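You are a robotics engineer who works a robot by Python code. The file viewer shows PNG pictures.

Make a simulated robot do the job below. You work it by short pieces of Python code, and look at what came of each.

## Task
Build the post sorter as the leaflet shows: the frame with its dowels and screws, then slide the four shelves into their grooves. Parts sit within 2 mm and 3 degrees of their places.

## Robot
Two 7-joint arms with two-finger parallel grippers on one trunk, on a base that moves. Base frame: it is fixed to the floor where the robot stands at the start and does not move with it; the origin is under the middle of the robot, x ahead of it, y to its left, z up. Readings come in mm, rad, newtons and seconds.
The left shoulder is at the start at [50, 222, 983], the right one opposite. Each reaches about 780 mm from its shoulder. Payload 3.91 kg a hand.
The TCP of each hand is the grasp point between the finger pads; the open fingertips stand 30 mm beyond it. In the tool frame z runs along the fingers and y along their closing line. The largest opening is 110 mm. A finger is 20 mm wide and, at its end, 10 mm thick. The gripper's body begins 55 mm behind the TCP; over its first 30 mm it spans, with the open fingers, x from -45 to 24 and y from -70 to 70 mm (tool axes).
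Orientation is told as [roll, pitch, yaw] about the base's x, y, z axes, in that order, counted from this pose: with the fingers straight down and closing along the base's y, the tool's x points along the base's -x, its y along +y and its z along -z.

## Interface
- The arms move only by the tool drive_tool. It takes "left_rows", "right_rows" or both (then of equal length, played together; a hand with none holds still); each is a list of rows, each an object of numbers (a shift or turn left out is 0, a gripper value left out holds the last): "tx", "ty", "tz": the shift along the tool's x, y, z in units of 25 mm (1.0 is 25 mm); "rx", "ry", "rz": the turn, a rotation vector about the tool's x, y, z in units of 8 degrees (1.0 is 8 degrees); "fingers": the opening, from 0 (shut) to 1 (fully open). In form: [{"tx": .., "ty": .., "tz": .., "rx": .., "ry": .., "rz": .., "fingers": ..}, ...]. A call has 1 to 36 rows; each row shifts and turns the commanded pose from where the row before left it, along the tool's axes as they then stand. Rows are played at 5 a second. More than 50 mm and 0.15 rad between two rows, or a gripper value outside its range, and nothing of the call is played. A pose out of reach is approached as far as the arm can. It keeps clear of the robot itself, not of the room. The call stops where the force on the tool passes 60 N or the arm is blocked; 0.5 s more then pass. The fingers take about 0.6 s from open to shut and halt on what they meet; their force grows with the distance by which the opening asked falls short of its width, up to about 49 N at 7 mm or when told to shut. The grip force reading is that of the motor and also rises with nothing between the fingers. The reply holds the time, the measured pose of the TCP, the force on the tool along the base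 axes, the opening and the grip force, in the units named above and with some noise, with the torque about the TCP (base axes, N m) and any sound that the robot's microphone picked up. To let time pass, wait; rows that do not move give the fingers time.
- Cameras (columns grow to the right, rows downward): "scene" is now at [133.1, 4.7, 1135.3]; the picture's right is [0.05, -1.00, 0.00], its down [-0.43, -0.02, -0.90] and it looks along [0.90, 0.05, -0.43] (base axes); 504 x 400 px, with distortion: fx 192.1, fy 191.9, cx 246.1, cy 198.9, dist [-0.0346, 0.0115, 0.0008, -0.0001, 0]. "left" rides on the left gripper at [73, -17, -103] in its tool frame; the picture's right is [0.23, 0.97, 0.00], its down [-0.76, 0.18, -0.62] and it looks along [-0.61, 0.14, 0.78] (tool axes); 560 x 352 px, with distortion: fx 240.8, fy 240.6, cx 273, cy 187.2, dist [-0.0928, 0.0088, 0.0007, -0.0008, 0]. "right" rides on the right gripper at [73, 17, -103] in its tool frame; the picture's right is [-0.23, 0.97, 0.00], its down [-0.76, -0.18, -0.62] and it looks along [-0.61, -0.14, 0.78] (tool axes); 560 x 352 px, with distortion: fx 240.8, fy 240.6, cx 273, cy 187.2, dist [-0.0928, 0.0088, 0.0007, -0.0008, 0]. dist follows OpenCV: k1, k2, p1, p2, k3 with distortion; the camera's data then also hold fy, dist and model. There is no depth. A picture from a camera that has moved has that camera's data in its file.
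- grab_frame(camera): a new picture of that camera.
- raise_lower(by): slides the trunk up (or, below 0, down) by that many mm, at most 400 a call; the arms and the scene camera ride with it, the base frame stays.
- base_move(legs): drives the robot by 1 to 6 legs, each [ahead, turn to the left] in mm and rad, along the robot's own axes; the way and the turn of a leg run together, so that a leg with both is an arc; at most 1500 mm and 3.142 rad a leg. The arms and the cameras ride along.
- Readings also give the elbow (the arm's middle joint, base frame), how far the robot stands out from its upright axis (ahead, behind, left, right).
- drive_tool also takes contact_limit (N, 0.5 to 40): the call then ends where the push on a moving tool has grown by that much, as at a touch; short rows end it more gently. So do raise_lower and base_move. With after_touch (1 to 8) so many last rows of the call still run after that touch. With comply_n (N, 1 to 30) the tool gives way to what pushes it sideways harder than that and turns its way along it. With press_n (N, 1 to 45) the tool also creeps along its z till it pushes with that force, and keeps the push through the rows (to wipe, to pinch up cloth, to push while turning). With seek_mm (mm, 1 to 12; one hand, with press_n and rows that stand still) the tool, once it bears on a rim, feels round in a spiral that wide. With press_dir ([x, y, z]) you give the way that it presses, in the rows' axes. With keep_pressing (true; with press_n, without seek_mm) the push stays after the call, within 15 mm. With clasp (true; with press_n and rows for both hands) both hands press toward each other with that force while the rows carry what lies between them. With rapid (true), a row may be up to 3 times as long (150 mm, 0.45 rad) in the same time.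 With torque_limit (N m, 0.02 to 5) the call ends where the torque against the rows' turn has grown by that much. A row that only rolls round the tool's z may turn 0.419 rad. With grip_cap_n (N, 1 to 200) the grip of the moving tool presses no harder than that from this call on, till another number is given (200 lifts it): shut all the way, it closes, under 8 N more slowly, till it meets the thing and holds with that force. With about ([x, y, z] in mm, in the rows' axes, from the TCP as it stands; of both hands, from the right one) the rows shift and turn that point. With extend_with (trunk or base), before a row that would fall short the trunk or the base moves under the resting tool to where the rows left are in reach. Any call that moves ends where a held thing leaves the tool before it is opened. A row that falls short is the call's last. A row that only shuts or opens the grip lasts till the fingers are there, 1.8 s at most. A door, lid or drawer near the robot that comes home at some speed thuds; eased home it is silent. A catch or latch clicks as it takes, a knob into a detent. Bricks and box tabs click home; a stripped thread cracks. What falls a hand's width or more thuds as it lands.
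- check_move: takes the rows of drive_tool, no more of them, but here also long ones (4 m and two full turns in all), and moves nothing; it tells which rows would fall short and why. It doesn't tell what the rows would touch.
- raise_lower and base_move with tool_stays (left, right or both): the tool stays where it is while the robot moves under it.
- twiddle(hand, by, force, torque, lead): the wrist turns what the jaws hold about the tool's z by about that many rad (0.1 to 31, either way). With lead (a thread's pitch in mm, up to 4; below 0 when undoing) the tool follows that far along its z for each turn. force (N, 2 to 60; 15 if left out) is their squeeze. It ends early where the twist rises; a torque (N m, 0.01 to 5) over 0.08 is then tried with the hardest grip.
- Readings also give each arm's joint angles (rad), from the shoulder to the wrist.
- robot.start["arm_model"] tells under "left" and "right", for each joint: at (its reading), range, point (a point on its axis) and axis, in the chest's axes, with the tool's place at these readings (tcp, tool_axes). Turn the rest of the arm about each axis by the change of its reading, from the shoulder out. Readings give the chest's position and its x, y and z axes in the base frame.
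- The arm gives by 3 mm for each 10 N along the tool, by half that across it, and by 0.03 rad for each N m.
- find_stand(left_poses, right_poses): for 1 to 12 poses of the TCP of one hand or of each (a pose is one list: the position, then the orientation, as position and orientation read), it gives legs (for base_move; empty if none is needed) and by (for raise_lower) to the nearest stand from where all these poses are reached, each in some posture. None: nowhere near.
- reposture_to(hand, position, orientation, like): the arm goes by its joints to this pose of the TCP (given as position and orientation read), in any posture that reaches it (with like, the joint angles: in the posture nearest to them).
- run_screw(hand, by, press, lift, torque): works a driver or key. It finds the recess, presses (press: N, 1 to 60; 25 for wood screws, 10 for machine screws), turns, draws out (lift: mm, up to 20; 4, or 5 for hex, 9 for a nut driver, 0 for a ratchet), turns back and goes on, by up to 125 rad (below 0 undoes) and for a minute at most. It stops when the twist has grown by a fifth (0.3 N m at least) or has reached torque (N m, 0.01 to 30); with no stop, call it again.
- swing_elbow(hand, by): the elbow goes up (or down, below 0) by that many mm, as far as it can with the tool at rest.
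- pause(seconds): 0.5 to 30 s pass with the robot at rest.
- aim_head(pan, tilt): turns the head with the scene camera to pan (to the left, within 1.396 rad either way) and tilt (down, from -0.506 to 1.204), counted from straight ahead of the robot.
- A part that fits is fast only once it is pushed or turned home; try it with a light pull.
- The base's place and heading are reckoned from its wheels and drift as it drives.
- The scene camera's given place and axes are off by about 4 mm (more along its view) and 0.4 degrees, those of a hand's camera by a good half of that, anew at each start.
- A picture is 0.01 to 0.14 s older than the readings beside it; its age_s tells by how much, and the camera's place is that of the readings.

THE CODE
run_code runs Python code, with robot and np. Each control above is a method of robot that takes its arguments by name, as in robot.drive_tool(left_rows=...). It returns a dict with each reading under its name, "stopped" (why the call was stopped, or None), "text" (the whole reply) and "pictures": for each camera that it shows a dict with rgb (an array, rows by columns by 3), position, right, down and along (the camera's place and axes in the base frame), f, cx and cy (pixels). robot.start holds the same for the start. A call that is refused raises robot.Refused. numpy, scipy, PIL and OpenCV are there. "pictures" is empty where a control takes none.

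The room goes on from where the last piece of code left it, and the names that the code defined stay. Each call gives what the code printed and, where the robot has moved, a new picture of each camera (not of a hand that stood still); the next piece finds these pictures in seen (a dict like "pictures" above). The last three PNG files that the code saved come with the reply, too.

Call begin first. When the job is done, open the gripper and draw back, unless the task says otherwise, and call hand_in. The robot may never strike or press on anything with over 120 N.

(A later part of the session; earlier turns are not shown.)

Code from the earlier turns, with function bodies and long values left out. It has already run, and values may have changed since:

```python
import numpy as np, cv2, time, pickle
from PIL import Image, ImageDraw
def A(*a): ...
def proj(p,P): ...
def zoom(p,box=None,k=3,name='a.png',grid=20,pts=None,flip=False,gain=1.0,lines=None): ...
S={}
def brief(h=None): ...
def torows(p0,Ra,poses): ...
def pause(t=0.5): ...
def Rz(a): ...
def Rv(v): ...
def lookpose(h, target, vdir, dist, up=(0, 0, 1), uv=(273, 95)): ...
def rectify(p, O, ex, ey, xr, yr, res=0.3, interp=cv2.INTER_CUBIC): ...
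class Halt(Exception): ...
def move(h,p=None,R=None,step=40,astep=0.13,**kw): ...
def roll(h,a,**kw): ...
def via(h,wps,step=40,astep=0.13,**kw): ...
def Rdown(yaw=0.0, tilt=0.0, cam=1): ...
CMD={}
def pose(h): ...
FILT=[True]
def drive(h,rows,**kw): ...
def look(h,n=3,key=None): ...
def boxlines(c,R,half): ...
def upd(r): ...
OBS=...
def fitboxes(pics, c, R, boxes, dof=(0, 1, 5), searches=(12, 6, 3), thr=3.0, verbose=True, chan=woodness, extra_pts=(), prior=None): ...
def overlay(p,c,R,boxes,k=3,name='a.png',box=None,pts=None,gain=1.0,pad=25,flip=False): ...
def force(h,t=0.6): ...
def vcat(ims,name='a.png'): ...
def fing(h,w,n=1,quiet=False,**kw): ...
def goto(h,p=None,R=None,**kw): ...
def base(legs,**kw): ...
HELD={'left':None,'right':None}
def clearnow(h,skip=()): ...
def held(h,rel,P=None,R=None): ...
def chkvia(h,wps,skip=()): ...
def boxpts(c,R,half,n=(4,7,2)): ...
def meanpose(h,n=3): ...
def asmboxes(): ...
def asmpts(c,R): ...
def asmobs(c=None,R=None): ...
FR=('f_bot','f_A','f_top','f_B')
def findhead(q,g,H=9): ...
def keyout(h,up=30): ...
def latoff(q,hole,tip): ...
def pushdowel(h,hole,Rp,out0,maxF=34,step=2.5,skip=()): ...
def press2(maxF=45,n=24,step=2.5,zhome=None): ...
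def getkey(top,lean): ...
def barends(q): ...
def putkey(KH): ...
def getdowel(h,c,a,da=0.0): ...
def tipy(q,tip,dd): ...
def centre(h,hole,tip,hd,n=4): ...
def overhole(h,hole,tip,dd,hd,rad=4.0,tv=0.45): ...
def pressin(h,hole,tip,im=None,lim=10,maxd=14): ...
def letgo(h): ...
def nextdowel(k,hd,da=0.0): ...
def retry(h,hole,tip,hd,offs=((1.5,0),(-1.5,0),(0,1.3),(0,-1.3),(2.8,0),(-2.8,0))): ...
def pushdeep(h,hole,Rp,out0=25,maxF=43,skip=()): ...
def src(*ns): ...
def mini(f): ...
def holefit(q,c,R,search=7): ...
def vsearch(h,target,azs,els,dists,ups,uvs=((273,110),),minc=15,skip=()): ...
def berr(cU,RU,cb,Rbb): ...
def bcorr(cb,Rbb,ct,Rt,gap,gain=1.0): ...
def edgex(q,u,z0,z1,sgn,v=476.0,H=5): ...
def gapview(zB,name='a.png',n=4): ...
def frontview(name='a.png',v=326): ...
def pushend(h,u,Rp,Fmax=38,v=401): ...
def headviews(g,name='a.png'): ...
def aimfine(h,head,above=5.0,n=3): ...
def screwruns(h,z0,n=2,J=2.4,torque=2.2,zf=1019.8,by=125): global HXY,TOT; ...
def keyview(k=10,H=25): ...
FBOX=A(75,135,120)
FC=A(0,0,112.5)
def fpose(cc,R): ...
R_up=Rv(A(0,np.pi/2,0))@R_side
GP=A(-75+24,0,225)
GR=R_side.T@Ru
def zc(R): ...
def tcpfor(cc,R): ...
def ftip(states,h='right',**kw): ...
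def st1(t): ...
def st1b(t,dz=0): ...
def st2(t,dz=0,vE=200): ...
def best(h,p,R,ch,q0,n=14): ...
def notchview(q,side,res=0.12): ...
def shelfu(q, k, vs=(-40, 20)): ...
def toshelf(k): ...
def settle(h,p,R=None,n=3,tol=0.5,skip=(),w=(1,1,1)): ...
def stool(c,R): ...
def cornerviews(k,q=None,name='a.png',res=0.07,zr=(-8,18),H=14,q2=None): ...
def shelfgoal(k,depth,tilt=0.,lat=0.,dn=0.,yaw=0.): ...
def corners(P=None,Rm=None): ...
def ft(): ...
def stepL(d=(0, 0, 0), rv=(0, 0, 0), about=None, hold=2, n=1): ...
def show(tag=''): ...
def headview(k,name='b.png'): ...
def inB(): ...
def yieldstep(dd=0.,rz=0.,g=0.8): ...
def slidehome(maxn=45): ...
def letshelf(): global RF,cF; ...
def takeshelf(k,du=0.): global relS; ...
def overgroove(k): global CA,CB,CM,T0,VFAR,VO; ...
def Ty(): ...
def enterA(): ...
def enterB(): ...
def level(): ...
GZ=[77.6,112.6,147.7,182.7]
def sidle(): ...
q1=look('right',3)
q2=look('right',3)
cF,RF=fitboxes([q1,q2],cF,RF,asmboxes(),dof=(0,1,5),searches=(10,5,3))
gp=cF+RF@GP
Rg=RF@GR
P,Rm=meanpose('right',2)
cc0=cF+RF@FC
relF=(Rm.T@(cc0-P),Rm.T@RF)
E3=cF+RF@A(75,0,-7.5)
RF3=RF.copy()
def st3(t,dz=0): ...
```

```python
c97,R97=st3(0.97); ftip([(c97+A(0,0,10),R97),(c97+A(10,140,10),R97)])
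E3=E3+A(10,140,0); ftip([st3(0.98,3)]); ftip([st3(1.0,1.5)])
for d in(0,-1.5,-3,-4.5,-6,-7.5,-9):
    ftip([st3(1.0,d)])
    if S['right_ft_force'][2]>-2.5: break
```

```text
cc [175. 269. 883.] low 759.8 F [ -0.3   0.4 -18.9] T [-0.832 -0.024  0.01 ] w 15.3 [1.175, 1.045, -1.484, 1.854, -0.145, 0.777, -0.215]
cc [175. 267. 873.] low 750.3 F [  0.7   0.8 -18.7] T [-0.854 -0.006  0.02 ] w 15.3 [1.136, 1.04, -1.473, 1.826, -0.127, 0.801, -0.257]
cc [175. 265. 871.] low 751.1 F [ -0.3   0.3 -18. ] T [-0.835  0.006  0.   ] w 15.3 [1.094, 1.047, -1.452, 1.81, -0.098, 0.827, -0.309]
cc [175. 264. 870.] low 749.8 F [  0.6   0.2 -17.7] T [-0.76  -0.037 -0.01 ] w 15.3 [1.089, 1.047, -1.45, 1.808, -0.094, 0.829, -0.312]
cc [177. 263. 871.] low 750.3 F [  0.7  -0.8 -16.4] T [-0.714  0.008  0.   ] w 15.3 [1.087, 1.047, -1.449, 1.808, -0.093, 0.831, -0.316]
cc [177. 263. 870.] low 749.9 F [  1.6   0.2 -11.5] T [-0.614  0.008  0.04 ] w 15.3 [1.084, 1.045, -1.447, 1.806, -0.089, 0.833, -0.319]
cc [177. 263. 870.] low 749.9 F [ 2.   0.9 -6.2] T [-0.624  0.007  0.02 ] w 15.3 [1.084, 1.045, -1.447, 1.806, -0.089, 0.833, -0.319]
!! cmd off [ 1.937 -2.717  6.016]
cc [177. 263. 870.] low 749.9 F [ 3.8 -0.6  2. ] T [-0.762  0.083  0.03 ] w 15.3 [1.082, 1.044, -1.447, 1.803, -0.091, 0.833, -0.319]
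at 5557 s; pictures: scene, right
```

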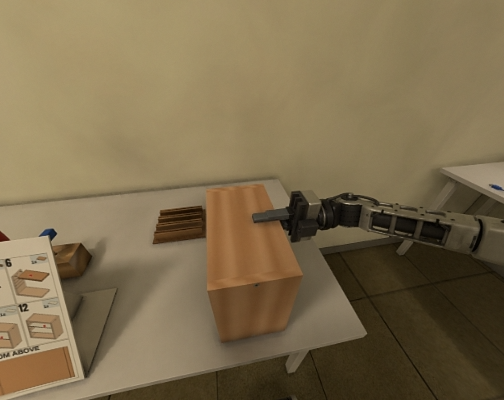

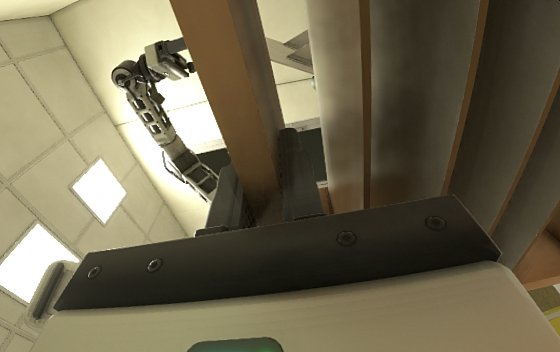

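```python
FILT[0]=False
for i in range(3):
    F,T=force('right'); print(F,T)
    if np.linalg.norm(T)<0.2 and np.linalg.norm(F)<3: break
    p,R=pose('right'); drive('right',torows(p,R,[(p+F*0.15,Rv(np.clip(T*0.025,-0.02,0.02))@R)])+[{}])
FILT[0]=True
c,Rr_=held('right',relF); cF,RF=fpose(c,Rr_)
fing('right',28,3); HELD['right']=None; P,Rm=meanpose('right',2); CMD['right']=[P,Rm,2]
move('right',P-Rm[:,2]*75,step=6,quiet=True,contact_limit=5); print(S['stopped'])
cF[2]=757.5; RF=R_up.copy(); asmobs(cF,RF)
V=lookpose('right',A(177,188,880),(0,1,-0.12),260,up=(0,0,1),uv=(273,110)); print(V[0]); goto('right',*V,quiet=True,fingers=5); q=look('right',5); print(S['right_joint angles'])
cF,RF=fitboxes([q],cF,RF,asmboxes(),dof=(0,1,5),searches=(8,5,3)); asmobs(cF,RF); zoom(q,(100,0,450,250),k=3,flip=True,gain=1.3,name='a.png',grid=0)
```

```text
[ 2.9 -0.8  1.5] [-0.731  0.076  0.   ]
[2.5 1.  1.3] [-0.111  0.009 -0.27 ]
[ 0.5 -0.7  2.9] [-0.088  0.071 -0.05 ]
R p [176.8 213.7 980.8] o [-1.546 -0.005  3.137] F [ 0.9  0.5 -0.1] T [-0.001  0.01   0.03 ] w 27.9 g 0.1 
None
[176.915  55.848 929.738]
[1.421, 1.285, -1.759, 1.63, -0.452, 1.122, 1.182]
fit [175.2 264.7 757.5] rot [-0.     0.     1.569] n 55 med 0.17 sd [0.07 0.13 0.17]
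at 5571 s; pictures: scene, right, a.png
```

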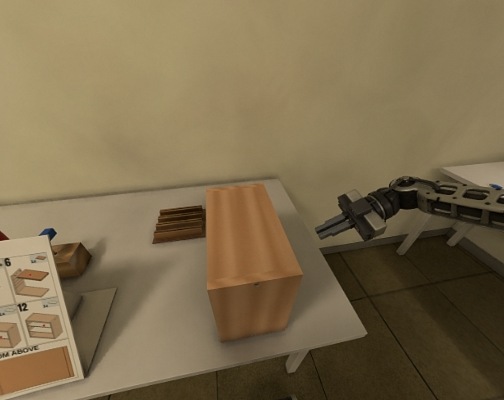

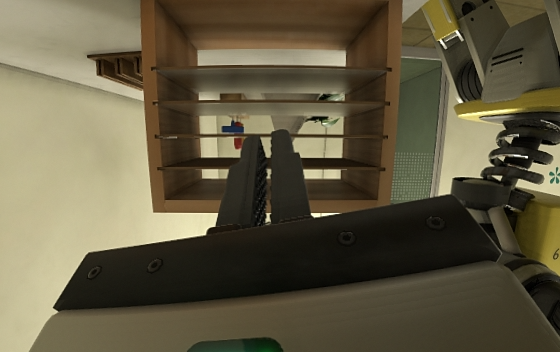

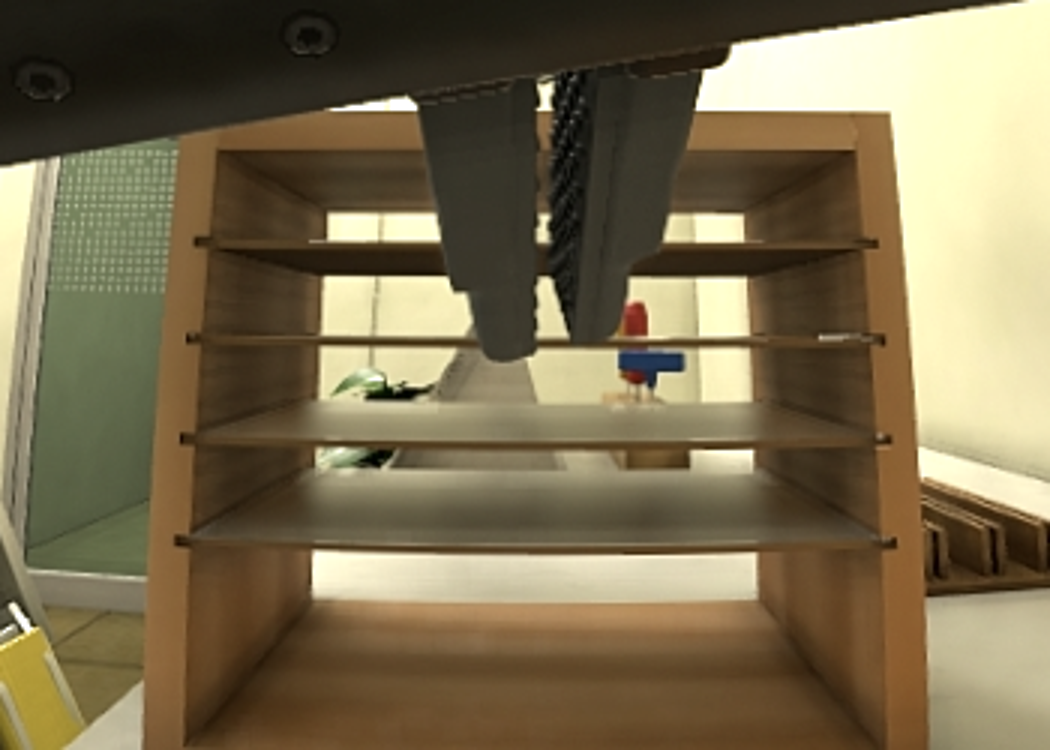

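```python
V=lookpose('right',A(175,190,885),(0,np.cos(0.95),-np.sin(0.95)),215,up=(0,1,0),uv=(273,80)); print(V[0]); chkvia('right',[(A(175,40,1040),None),V])
via('right',[(A(175,40,1040),None),V],quiet=True); q=look('right',6)
def recessview(q,name='a.png',res=0.06,H=14,zr=(-7,7)):
    rows=[]
    for k in(3,2,1,0):
        ims=[]
        for s in(1,-1):
            O=cF+RF@A(-75,s*122,GZ[k]+1.3); im=rectify(q,O,-RF[:,1],-RF[:,0],(-H,H),zr,res)
            I=Image.fromarray(np.clip(im*1.7,0,255).astype(np.uint8)); D=ImageDraw.Draw(I)
            for g in range(-6,7,2): D.line([(0,(g-zr[0])/res),(15,(g-zr[0])/res)],fill=(255,255,0)); D.text((17,(g-zr[0])/res-5),str(-g),fill=(255,0,0))
            ims.append(np.array(I))
        rows.append(np.hstack([ims[0],np.zeros((ims[0].shape[0],4,3),np.uint8),ims[1]]))
    vcat([Image.fromarray(r) for r in rows],name)
recessview(q)
```

```text
[174.915 171.901 990.704]
9 (('f_top', 0.6, 8), ('f_top', 159.8, 8)) every row is in reach
Traceback (most recent call last):
  File "code403", line 2, in <module>
    via('right',[(A(175,40,1040),None),V],quiet=True); q=look('right',6)
    ~~~^^^^^^^^^^^^^^^^^^^^^^^^^^^^^^^^^^^^^^^^^^^^^^
Halt: clearance hand ('f_top', 0.6, 8) arm ('f_top', 159.8, 8)
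at 5571 s; pictures: scene
```

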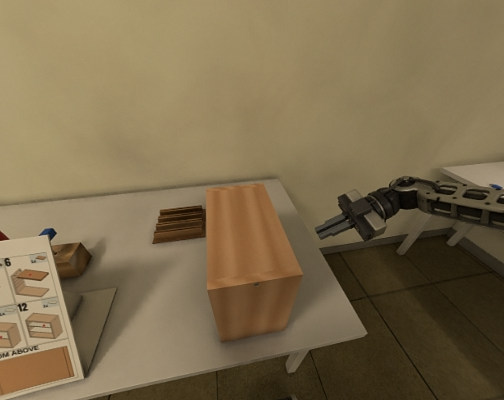

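```python
V=lookpose('right',A(175,190,885),(0,np.cos(0.8),-np.sin(0.8)),230,up=(0,1,0),uv=(273,100)); print(V[0]); chkvia('right',[(A(175,40,1020),None),V])
via('right',[(A(175,40,1020),None),V],quiet=True); q=look('right',6)
def recessview(q,name='a.png',res=0.06,H=14,zr=(-7,7)):
    rows=[]
    for k in(3,2,1,0):
        ims=[]
        for s in(1,-1):
            O=cF+RF@A(-75,s*122,GZ[k]+1.3); im=rectify(q,O,-RF[:,1],-RF[:,0],(-H,H),zr,res)
            I=Image.fromarray(np.clip(im*1.7,0,255).astype(np.uint8)); D=ImageDraw.Draw(I)
            for g in range(-6,7,2): D.line([(0,(g-zr[0])/res),(15,(g-zr[0])/res)],fill=(255,255,0)); D.text((17,(g-zr[0])/res-5),str(-g),fill=(255,0,0))
            ims.append(np.array(I))
        rows.append(np.hstack([ims[0],np.zeros((ims[0].shape[0],4,3),np.uint8),ims[1]]))
    vcat([Image.fromarray(r) for r in rows],name)
recessview(q); zoom(q,(100,30,450,180),k=4,flip=True,gain=1.4,name='b.png',grid=0)
```

```text
[174.915 141.819 989.419]
8 (('f_top', 24.6, 7), ('f_top', 176.6, 7)) every row is in reach
at 5573 s; pictures: scene, right, a.png, b.png
```

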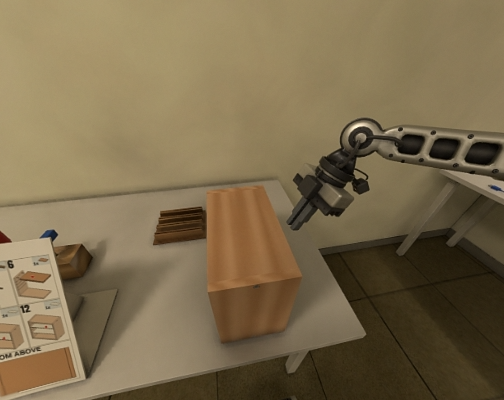

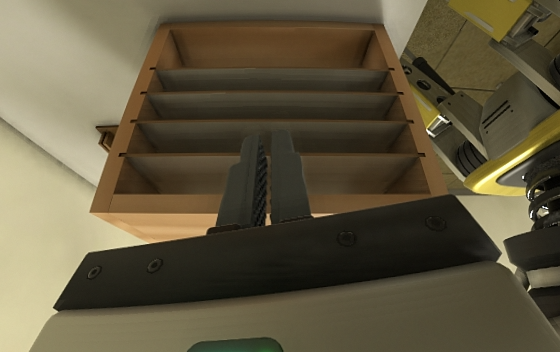

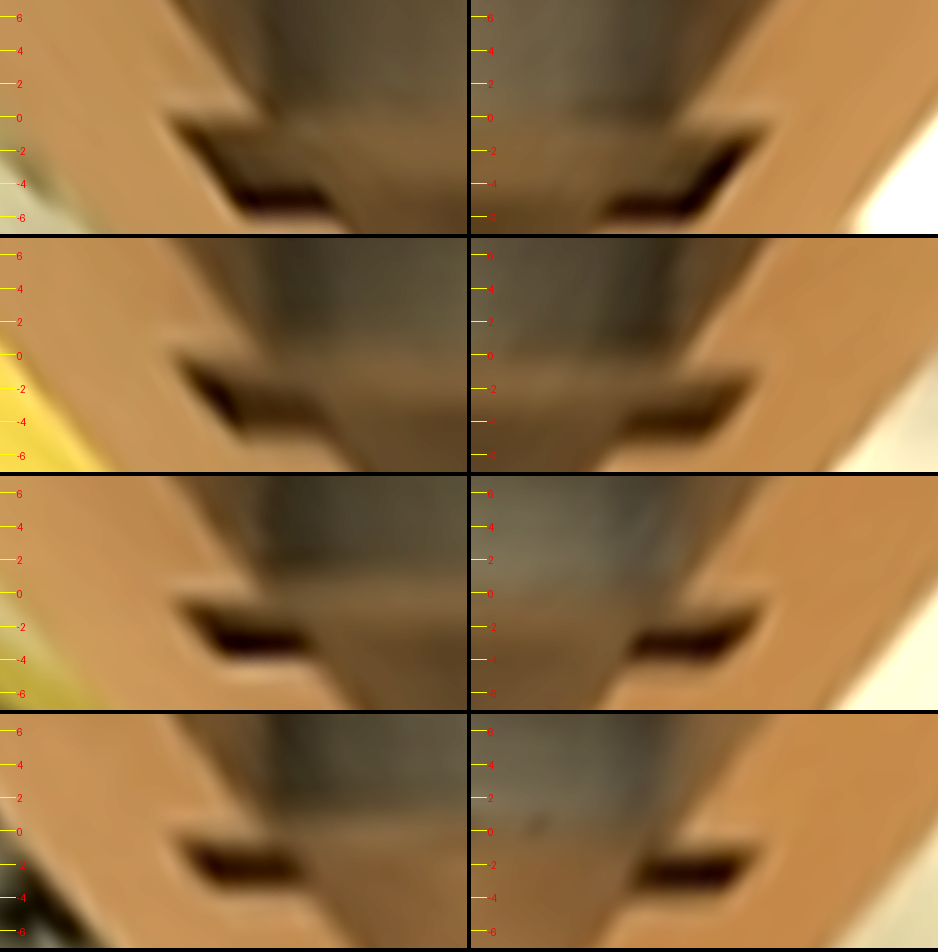

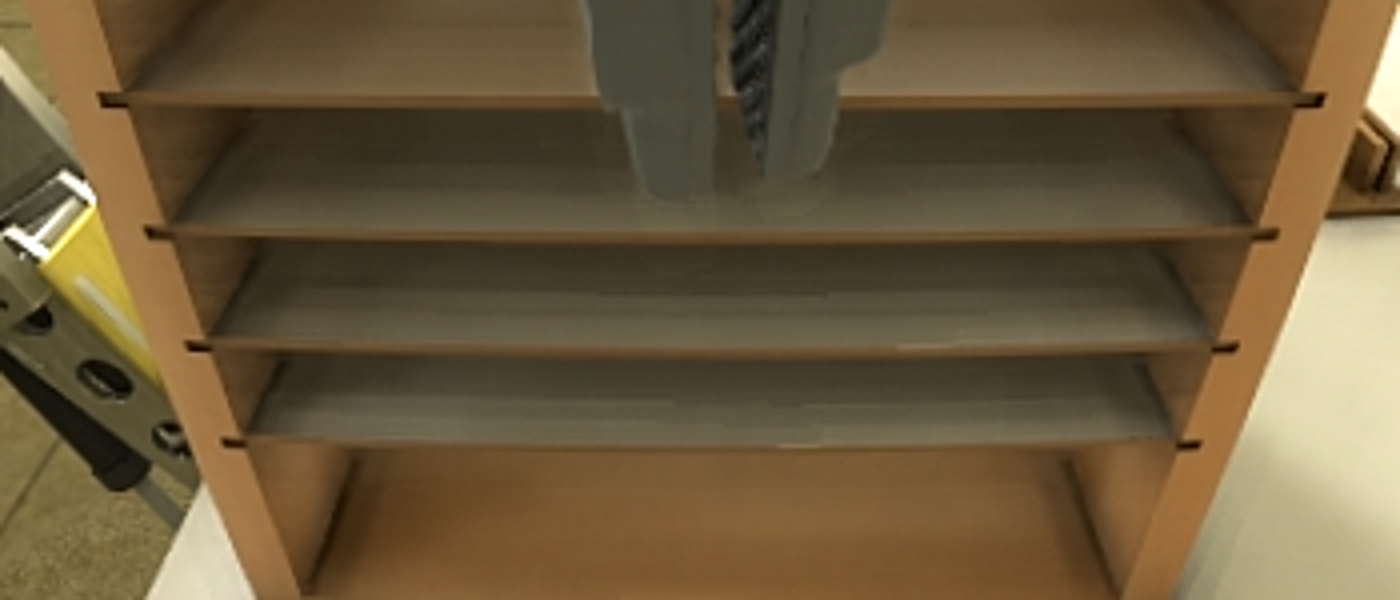

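```python
move('right',A(150,20,1060),quiet=True,fingers=100)
o4=vsearch('left',A(175,340,880),(-1.57,),(0.35,0.5,0.65),(260,300),((0,0,1),),uvs=((273,110),),minc=25)
```

```text
at 5575 s; pictures: scene, right
```

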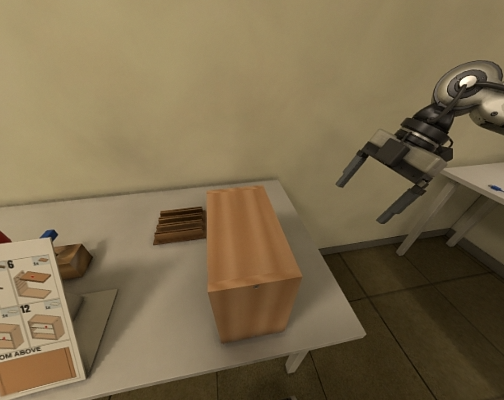

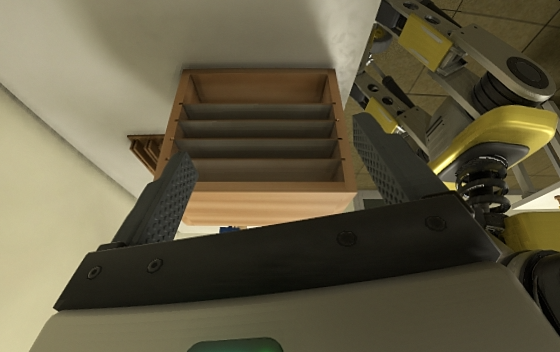

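```python
print(S['left_joint angles']); move('left',A(220,560,1130),quiet=True); roll('left',-1.8,quiet=True); move('left',A(220,560,1130),Rdown(0.6,0,1),quiet=True); print(S['left_joint angles'])
V=lookpose('left',A(178,340,885),(0,-np.cos(0.65),-np.sin(0.65)),270,up=(0,0,1),uv=(273,100)); print(V[0]); chkvia('left',[(V[0]+A(0,0,80),V[1]),V])
via('left',[(V[0]+A(0,0,80),V[1]),V],quiet=True,fingers=110); q=look('left',5); zoom(q,(120,0,430,220),k=4,flip=True,gain=1.3,name='a.png',grid=0)
c1,R1=fitboxes([q],cF,RF,asmboxes(),dof=(0,1,5),searches=(6,3))
```

```text
[-0.295, 2.344, 0.283, 1.47, -0.833, 1.553, -2.442]
[-0.632, 2.436, 0.824, 1.606, -0.908, 1.532, 1.248]
[ 177.915  435.087 1005.254]
10 (('leaf', 36.7, 9), ('leaf', 123.5, 9)) every row is in reach
fit [175.  264.  757.5] rot [-0.     0.     1.568] n 64 med 0.16 sd [0.09 0.09 0.15]
at 5584 s; pictures: scene, left, a.png
```

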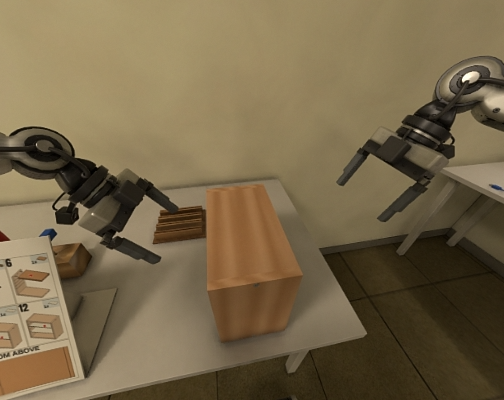

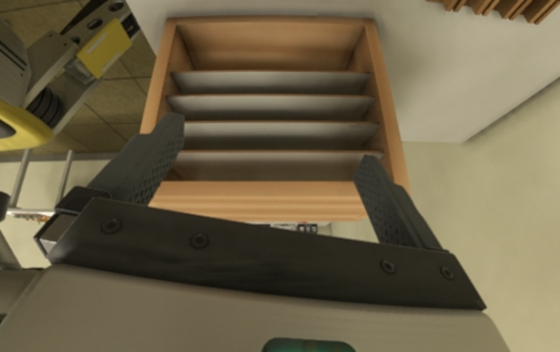

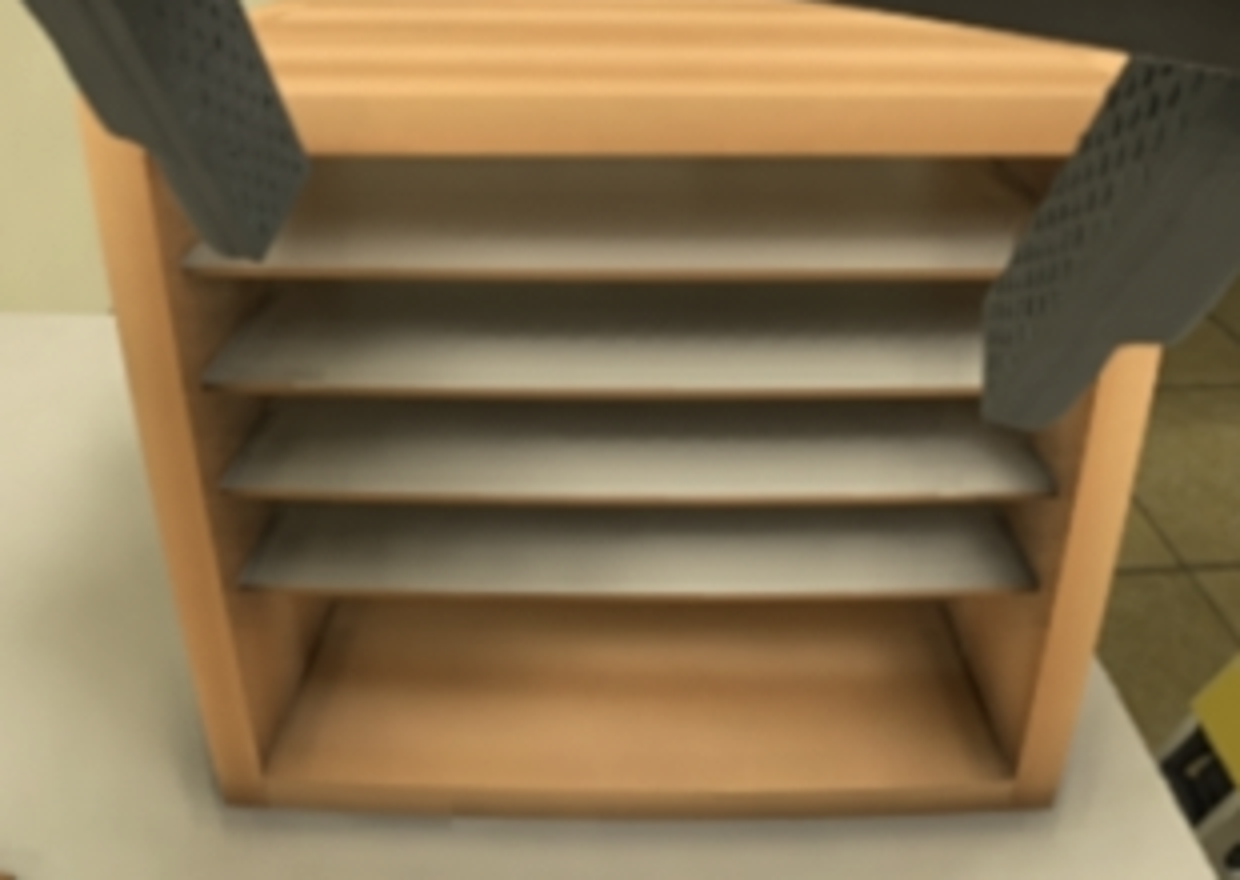

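```python
move('left',A(150,500,1130),quiet=True); clearnow('left'); move('right',A(100,20,1100),quiet=True); clearnow('right')
base([[-220,0]]); r=upd(robot.aim_head(pan=0.3,tilt=0.5)); pause(2.0); q=look('scene',4)
L=[]
for k in('block','rack','leaf'):
    c,R,hf=OBS[k]; L+=[proj(q,l) for l in boxlines(c,R,hf)]
zoom(q,(110,150,420,340),k=4,name='a.png',grid=0); brief()
```

```text
left hand ('leaf', 137.5) arm ('leaf', 233.1) elbow [ -76.  782. 1275.] [-0.483, 2.129, 0.763, 1.923, -0.569, 1.199, 1.965]
right hand ('f_top', 164.7) arm ('f_A', 211.1) elbow [-130. -197. 1158.] [2.002, 1.419, -1.534, 1.991, -0.951, 1.682, 2.04]
base [-452.377  324.      -0.027] chest [-451.4  322.9 1130.1]
L p [ -69.8  505.9 1128.2] o [ 0.156 -0.58  -1.846] F [-0.2 -0.   0. ] T [ 0.013 -0.029  0.01 ] w 109.9 g 0.1 
R p [-122.9   24.4 1099.5] o [-0.113 -0.431  1.822] F [ 0.8 -0.4  0.2] T [-0.039 -0.014  0.   ] w 99.9 g 0.1
at 5593 s; pictures: scene, right, left, a.png
```

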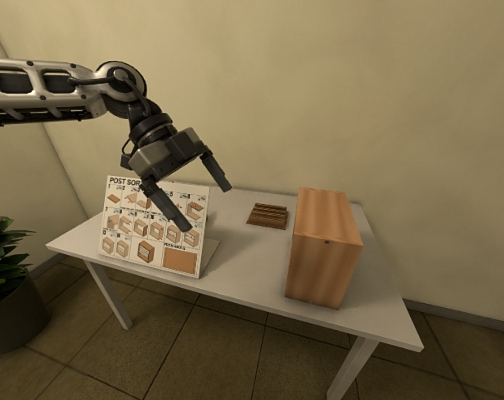

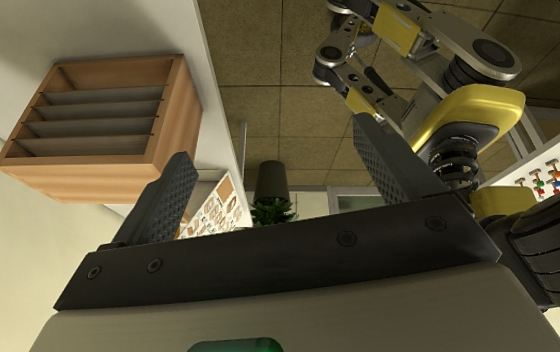

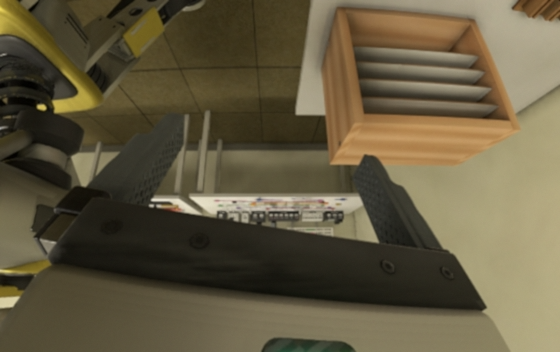

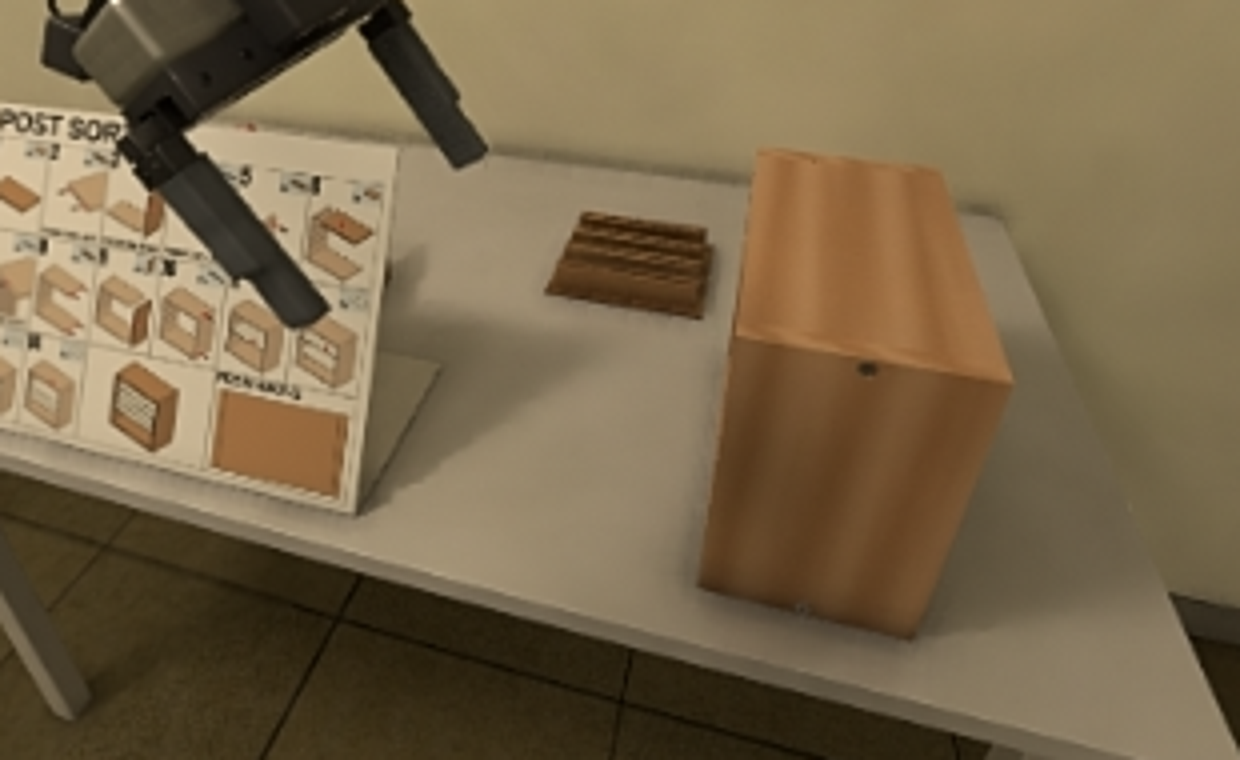

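Request:
hand_in()

```text
Handed in.
```

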